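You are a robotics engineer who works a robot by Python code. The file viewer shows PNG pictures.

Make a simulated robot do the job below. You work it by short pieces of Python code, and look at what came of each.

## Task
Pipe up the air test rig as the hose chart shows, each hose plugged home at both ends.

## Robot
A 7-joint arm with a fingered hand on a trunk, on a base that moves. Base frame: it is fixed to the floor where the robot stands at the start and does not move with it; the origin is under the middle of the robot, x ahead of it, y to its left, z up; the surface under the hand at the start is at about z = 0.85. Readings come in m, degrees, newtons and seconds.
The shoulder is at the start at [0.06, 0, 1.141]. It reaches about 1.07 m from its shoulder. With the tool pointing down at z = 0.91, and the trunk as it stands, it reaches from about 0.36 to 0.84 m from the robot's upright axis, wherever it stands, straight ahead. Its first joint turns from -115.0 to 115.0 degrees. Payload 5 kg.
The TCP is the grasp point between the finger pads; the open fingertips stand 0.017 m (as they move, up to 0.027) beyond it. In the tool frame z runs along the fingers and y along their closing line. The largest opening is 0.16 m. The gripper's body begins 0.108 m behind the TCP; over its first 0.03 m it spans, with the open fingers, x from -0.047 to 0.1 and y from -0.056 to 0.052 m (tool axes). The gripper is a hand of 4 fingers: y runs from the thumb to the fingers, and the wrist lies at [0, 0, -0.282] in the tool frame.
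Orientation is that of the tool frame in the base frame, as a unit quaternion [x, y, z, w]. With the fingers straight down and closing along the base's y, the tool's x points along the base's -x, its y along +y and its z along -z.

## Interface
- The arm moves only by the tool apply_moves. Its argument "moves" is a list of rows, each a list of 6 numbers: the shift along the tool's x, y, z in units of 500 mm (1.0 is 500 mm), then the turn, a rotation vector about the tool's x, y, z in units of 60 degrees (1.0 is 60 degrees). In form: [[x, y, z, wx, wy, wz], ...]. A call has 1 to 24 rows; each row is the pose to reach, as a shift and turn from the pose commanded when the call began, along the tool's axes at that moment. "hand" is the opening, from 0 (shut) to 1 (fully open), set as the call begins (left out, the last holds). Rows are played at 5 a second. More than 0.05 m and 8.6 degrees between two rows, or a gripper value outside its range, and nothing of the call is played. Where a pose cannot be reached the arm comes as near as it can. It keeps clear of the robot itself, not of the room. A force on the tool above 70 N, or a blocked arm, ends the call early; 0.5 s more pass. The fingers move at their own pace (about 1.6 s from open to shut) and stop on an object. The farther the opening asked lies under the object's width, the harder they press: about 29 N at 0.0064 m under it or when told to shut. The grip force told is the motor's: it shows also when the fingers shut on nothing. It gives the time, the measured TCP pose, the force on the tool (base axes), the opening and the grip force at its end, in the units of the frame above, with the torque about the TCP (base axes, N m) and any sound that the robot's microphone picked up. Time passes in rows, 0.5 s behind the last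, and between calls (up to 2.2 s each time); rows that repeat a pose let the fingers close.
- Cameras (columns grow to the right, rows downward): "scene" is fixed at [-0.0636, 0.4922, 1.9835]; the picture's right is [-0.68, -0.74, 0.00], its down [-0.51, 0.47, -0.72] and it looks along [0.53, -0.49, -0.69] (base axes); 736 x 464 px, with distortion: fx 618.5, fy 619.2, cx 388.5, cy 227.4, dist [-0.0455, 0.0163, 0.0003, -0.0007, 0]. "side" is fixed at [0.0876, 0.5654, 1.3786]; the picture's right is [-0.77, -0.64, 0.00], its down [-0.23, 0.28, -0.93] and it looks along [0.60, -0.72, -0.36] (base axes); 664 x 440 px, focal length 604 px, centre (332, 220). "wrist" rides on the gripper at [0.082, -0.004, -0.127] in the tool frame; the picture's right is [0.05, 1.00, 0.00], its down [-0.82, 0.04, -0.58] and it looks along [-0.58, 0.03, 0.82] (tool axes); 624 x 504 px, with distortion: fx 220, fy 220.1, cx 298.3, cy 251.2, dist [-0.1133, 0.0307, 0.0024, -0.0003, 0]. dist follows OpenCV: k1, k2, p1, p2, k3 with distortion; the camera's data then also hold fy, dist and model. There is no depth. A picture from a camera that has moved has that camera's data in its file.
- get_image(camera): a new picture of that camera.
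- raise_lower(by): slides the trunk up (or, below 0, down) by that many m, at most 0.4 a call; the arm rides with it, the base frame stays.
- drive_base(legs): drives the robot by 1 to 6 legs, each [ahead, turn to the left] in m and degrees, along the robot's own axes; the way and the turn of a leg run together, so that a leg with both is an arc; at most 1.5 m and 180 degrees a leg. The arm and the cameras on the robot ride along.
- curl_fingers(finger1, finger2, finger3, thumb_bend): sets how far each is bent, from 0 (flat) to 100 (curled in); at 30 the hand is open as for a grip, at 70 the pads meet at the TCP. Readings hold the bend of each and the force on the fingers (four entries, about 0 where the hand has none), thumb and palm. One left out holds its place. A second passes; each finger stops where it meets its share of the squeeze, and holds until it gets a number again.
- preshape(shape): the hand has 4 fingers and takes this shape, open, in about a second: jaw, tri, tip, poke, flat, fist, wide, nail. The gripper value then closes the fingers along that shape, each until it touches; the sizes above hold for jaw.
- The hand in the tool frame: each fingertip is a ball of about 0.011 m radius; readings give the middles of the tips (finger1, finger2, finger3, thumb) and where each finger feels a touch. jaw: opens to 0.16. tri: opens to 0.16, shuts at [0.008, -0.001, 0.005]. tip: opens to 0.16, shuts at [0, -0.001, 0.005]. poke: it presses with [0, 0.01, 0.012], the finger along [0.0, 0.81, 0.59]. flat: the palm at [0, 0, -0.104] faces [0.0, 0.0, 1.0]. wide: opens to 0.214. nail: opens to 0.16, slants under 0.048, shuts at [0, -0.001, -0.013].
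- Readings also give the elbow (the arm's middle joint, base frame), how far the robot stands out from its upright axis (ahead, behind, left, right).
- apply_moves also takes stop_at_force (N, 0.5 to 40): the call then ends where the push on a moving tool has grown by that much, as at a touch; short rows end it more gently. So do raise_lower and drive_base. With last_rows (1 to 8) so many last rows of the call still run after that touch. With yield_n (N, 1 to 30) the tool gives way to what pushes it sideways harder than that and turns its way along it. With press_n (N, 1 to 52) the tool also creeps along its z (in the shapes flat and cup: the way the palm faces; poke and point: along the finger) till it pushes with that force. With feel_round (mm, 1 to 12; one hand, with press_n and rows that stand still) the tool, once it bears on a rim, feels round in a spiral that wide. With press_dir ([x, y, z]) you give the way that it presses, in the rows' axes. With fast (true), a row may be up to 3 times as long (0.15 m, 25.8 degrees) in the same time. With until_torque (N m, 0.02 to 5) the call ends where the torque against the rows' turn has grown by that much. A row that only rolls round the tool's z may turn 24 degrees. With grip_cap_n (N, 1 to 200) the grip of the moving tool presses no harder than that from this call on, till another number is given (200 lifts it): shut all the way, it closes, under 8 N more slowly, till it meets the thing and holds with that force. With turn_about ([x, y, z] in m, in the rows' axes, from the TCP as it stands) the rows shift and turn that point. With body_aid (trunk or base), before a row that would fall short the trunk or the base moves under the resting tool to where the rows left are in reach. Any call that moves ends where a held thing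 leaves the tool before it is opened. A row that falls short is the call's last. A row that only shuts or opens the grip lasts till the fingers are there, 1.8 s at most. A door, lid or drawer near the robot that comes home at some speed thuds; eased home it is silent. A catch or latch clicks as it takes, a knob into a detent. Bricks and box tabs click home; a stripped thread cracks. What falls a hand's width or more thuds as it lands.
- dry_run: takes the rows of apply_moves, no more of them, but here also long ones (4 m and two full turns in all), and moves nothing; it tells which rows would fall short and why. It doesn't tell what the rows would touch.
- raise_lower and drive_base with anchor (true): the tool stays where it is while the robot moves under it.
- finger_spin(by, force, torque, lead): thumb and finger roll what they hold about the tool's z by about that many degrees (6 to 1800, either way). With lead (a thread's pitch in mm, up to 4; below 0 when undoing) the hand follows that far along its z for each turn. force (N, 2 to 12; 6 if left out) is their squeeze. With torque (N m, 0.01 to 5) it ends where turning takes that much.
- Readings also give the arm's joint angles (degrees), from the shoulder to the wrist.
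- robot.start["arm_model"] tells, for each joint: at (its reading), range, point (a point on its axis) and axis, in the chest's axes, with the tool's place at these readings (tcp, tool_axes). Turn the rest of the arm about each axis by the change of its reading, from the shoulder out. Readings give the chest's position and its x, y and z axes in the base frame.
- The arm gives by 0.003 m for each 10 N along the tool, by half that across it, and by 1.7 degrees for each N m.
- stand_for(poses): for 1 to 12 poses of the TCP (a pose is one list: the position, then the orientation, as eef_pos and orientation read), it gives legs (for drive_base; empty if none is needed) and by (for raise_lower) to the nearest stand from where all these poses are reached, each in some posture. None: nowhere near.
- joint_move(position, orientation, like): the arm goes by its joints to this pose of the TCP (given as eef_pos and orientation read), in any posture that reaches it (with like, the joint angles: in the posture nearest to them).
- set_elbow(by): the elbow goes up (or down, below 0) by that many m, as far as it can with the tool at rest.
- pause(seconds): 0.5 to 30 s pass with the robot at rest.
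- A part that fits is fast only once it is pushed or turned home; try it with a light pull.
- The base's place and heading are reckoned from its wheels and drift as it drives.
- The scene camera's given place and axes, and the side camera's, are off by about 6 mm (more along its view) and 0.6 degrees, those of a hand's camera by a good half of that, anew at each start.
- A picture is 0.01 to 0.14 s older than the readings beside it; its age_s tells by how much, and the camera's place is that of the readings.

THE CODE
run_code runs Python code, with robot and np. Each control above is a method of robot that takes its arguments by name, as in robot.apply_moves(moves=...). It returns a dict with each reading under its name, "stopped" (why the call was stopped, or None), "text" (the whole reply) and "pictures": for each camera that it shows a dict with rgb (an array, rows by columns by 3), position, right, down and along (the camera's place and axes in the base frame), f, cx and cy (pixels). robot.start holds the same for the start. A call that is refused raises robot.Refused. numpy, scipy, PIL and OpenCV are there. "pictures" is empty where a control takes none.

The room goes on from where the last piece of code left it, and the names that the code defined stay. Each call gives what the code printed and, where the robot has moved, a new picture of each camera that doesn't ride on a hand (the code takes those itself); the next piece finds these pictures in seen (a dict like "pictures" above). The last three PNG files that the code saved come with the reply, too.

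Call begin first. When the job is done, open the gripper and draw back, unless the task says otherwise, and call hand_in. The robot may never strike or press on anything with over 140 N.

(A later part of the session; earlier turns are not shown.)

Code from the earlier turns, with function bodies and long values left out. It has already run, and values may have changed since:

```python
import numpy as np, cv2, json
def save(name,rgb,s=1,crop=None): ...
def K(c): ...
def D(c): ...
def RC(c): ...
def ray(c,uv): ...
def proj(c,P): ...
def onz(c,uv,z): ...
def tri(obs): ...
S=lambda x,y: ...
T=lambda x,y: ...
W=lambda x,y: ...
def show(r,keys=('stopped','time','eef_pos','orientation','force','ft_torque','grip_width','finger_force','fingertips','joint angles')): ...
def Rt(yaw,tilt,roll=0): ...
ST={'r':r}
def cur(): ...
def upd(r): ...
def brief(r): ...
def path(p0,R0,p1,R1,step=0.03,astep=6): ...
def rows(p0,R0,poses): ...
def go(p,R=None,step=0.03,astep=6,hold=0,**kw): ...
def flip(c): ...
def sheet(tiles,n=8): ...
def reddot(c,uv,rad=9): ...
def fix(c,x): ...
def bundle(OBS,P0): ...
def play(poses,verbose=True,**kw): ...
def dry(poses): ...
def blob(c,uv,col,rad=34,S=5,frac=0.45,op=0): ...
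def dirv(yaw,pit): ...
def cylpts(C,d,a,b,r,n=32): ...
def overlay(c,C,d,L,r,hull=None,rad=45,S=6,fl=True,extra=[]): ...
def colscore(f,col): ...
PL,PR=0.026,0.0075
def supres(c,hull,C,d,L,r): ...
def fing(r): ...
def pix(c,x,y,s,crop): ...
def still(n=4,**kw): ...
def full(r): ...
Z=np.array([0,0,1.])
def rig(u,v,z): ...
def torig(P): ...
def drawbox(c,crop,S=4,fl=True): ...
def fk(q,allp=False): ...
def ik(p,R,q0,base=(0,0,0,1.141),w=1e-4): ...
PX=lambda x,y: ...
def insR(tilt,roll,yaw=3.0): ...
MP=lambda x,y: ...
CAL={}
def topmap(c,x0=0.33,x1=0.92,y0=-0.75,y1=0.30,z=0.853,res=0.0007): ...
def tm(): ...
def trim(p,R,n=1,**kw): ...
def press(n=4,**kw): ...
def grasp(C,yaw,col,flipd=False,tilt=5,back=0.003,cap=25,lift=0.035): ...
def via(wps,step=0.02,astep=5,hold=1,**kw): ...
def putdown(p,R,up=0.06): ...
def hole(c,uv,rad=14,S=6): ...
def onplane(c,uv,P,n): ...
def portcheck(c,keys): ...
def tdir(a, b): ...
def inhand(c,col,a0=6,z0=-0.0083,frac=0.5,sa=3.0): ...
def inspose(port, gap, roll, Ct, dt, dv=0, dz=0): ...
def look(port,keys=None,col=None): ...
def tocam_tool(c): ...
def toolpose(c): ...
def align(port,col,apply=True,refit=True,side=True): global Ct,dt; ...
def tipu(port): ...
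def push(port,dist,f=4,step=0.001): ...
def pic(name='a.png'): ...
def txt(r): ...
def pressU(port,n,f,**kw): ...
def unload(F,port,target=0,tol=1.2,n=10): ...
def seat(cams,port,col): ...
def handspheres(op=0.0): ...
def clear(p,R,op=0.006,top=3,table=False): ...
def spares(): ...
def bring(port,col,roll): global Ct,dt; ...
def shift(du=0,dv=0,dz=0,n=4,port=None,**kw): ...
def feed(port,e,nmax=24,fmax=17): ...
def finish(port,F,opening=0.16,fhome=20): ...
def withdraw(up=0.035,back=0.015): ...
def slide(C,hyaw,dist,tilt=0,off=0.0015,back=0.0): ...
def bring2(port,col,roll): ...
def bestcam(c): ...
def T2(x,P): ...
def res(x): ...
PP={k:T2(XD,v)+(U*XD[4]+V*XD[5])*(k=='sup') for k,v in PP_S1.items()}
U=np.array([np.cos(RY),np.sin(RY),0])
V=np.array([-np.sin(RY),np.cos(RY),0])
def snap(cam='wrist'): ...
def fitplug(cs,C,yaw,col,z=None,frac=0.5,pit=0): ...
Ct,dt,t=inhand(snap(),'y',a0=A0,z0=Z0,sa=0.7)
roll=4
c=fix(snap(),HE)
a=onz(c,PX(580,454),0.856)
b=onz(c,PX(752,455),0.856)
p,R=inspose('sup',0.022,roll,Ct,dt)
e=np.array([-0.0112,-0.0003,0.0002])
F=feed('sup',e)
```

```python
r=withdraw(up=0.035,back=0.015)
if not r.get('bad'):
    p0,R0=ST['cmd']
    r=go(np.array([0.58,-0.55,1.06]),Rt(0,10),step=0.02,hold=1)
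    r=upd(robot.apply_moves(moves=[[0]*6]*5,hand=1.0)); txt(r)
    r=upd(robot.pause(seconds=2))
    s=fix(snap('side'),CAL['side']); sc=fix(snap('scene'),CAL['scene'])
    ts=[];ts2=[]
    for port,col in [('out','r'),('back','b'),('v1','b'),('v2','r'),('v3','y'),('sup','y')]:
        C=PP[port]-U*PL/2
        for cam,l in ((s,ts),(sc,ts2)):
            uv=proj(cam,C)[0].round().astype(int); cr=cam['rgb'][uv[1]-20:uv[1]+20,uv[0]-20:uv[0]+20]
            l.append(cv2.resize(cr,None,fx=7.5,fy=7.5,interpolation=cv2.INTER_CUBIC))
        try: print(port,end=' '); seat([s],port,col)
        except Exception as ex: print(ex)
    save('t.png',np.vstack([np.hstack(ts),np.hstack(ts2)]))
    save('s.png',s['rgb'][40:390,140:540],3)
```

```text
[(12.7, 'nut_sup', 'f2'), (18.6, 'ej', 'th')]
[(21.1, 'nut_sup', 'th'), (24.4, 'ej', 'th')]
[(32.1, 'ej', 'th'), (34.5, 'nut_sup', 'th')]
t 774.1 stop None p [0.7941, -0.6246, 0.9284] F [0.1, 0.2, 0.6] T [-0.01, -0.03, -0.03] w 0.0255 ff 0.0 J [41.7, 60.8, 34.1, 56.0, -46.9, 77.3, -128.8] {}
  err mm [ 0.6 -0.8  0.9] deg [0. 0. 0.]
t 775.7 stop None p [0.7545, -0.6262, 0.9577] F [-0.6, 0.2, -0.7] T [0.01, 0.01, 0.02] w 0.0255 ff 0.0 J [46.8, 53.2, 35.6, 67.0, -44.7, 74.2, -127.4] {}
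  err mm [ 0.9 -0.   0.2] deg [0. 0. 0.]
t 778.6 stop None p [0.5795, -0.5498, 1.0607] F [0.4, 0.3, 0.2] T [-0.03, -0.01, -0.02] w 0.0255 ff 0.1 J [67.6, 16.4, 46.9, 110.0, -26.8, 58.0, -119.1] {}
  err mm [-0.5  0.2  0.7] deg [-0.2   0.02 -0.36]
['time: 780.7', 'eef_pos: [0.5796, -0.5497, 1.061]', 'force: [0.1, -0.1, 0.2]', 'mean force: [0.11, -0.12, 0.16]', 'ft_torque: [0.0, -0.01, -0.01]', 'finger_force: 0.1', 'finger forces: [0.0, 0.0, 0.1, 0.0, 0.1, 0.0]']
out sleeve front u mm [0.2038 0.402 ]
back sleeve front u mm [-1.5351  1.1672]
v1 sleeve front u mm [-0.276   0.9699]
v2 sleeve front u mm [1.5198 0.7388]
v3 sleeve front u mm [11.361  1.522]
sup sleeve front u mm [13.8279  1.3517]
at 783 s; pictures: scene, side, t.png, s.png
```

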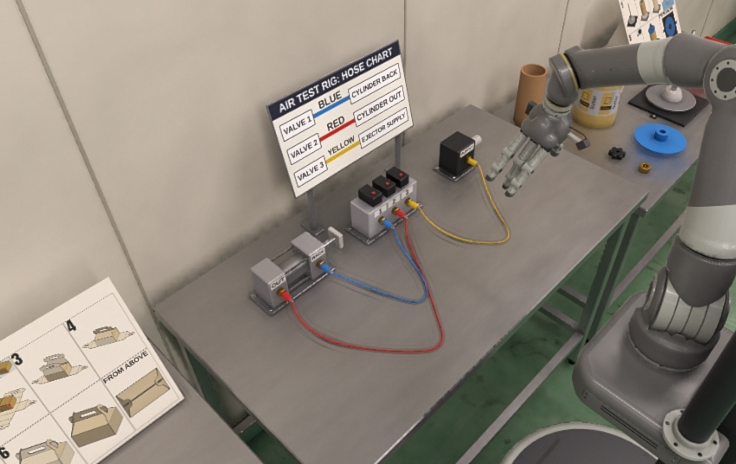

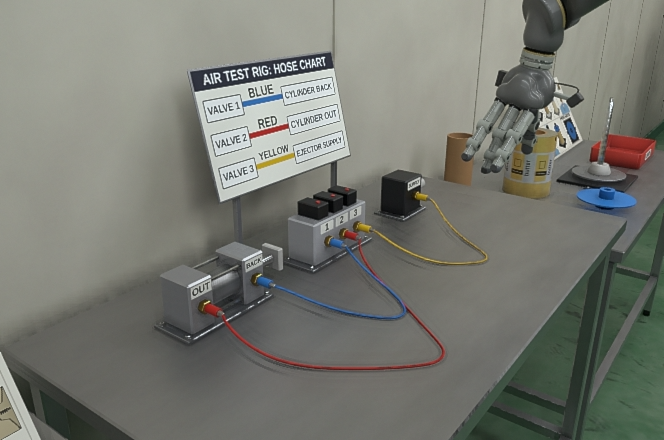

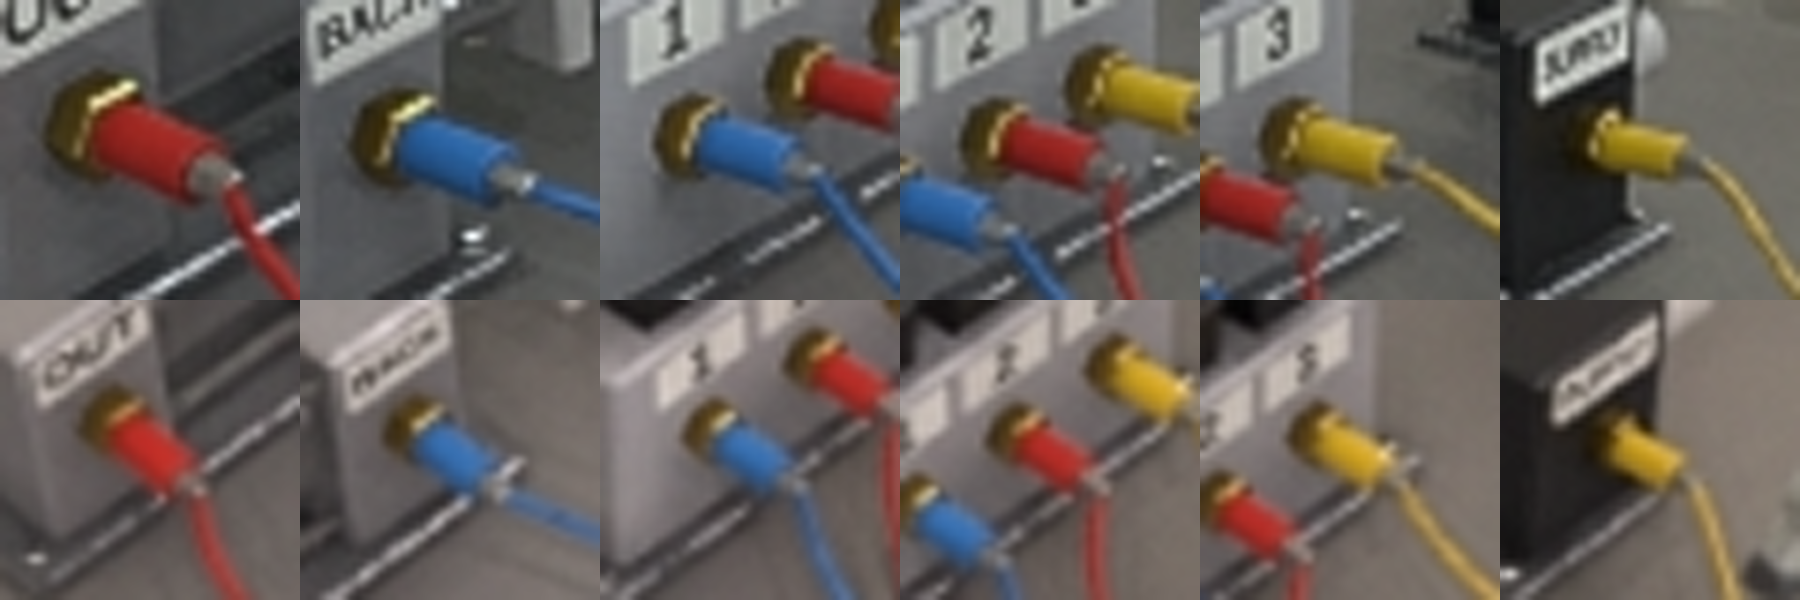

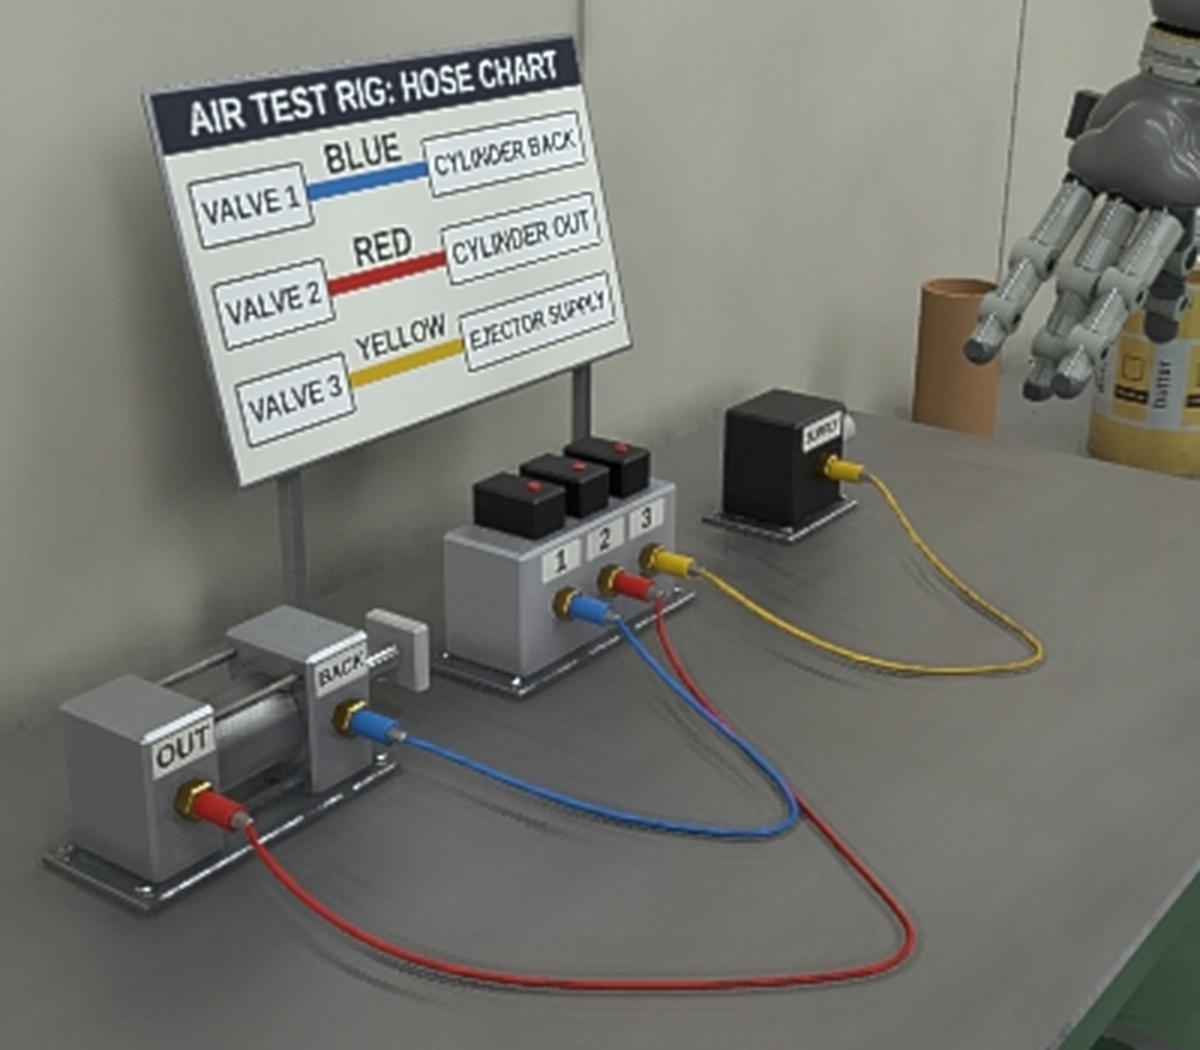

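```python
a=robot.start['pictures']['scene']['rgb']; b=sc['rgb']
a2=robot.start['pictures']['side']['rgb']; b2=s['rgb']
save('t.png',np.hstack([a,b])); save('s.png',np.hstack([a2,b2]))
```

```text
at 783 s; pictures: t.png, s.png
```

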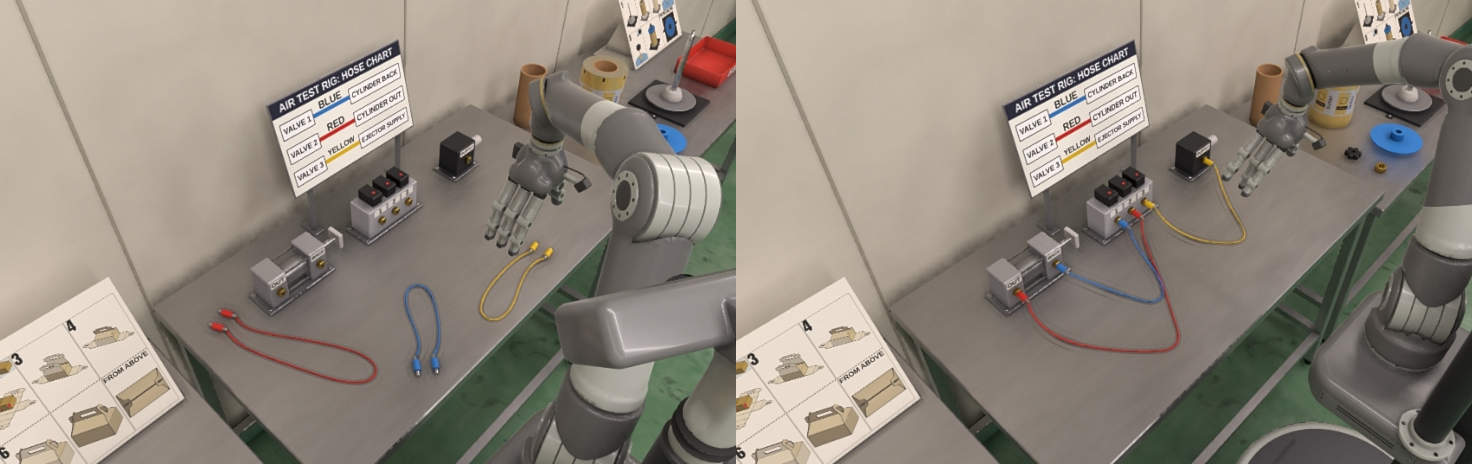

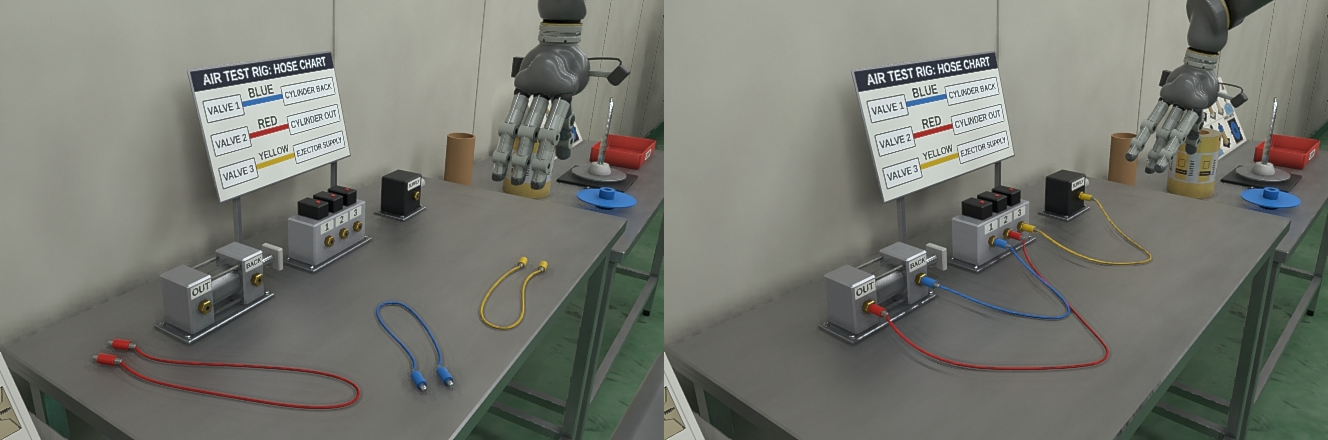

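Request:
hand_in()

```text
Handed in.
```

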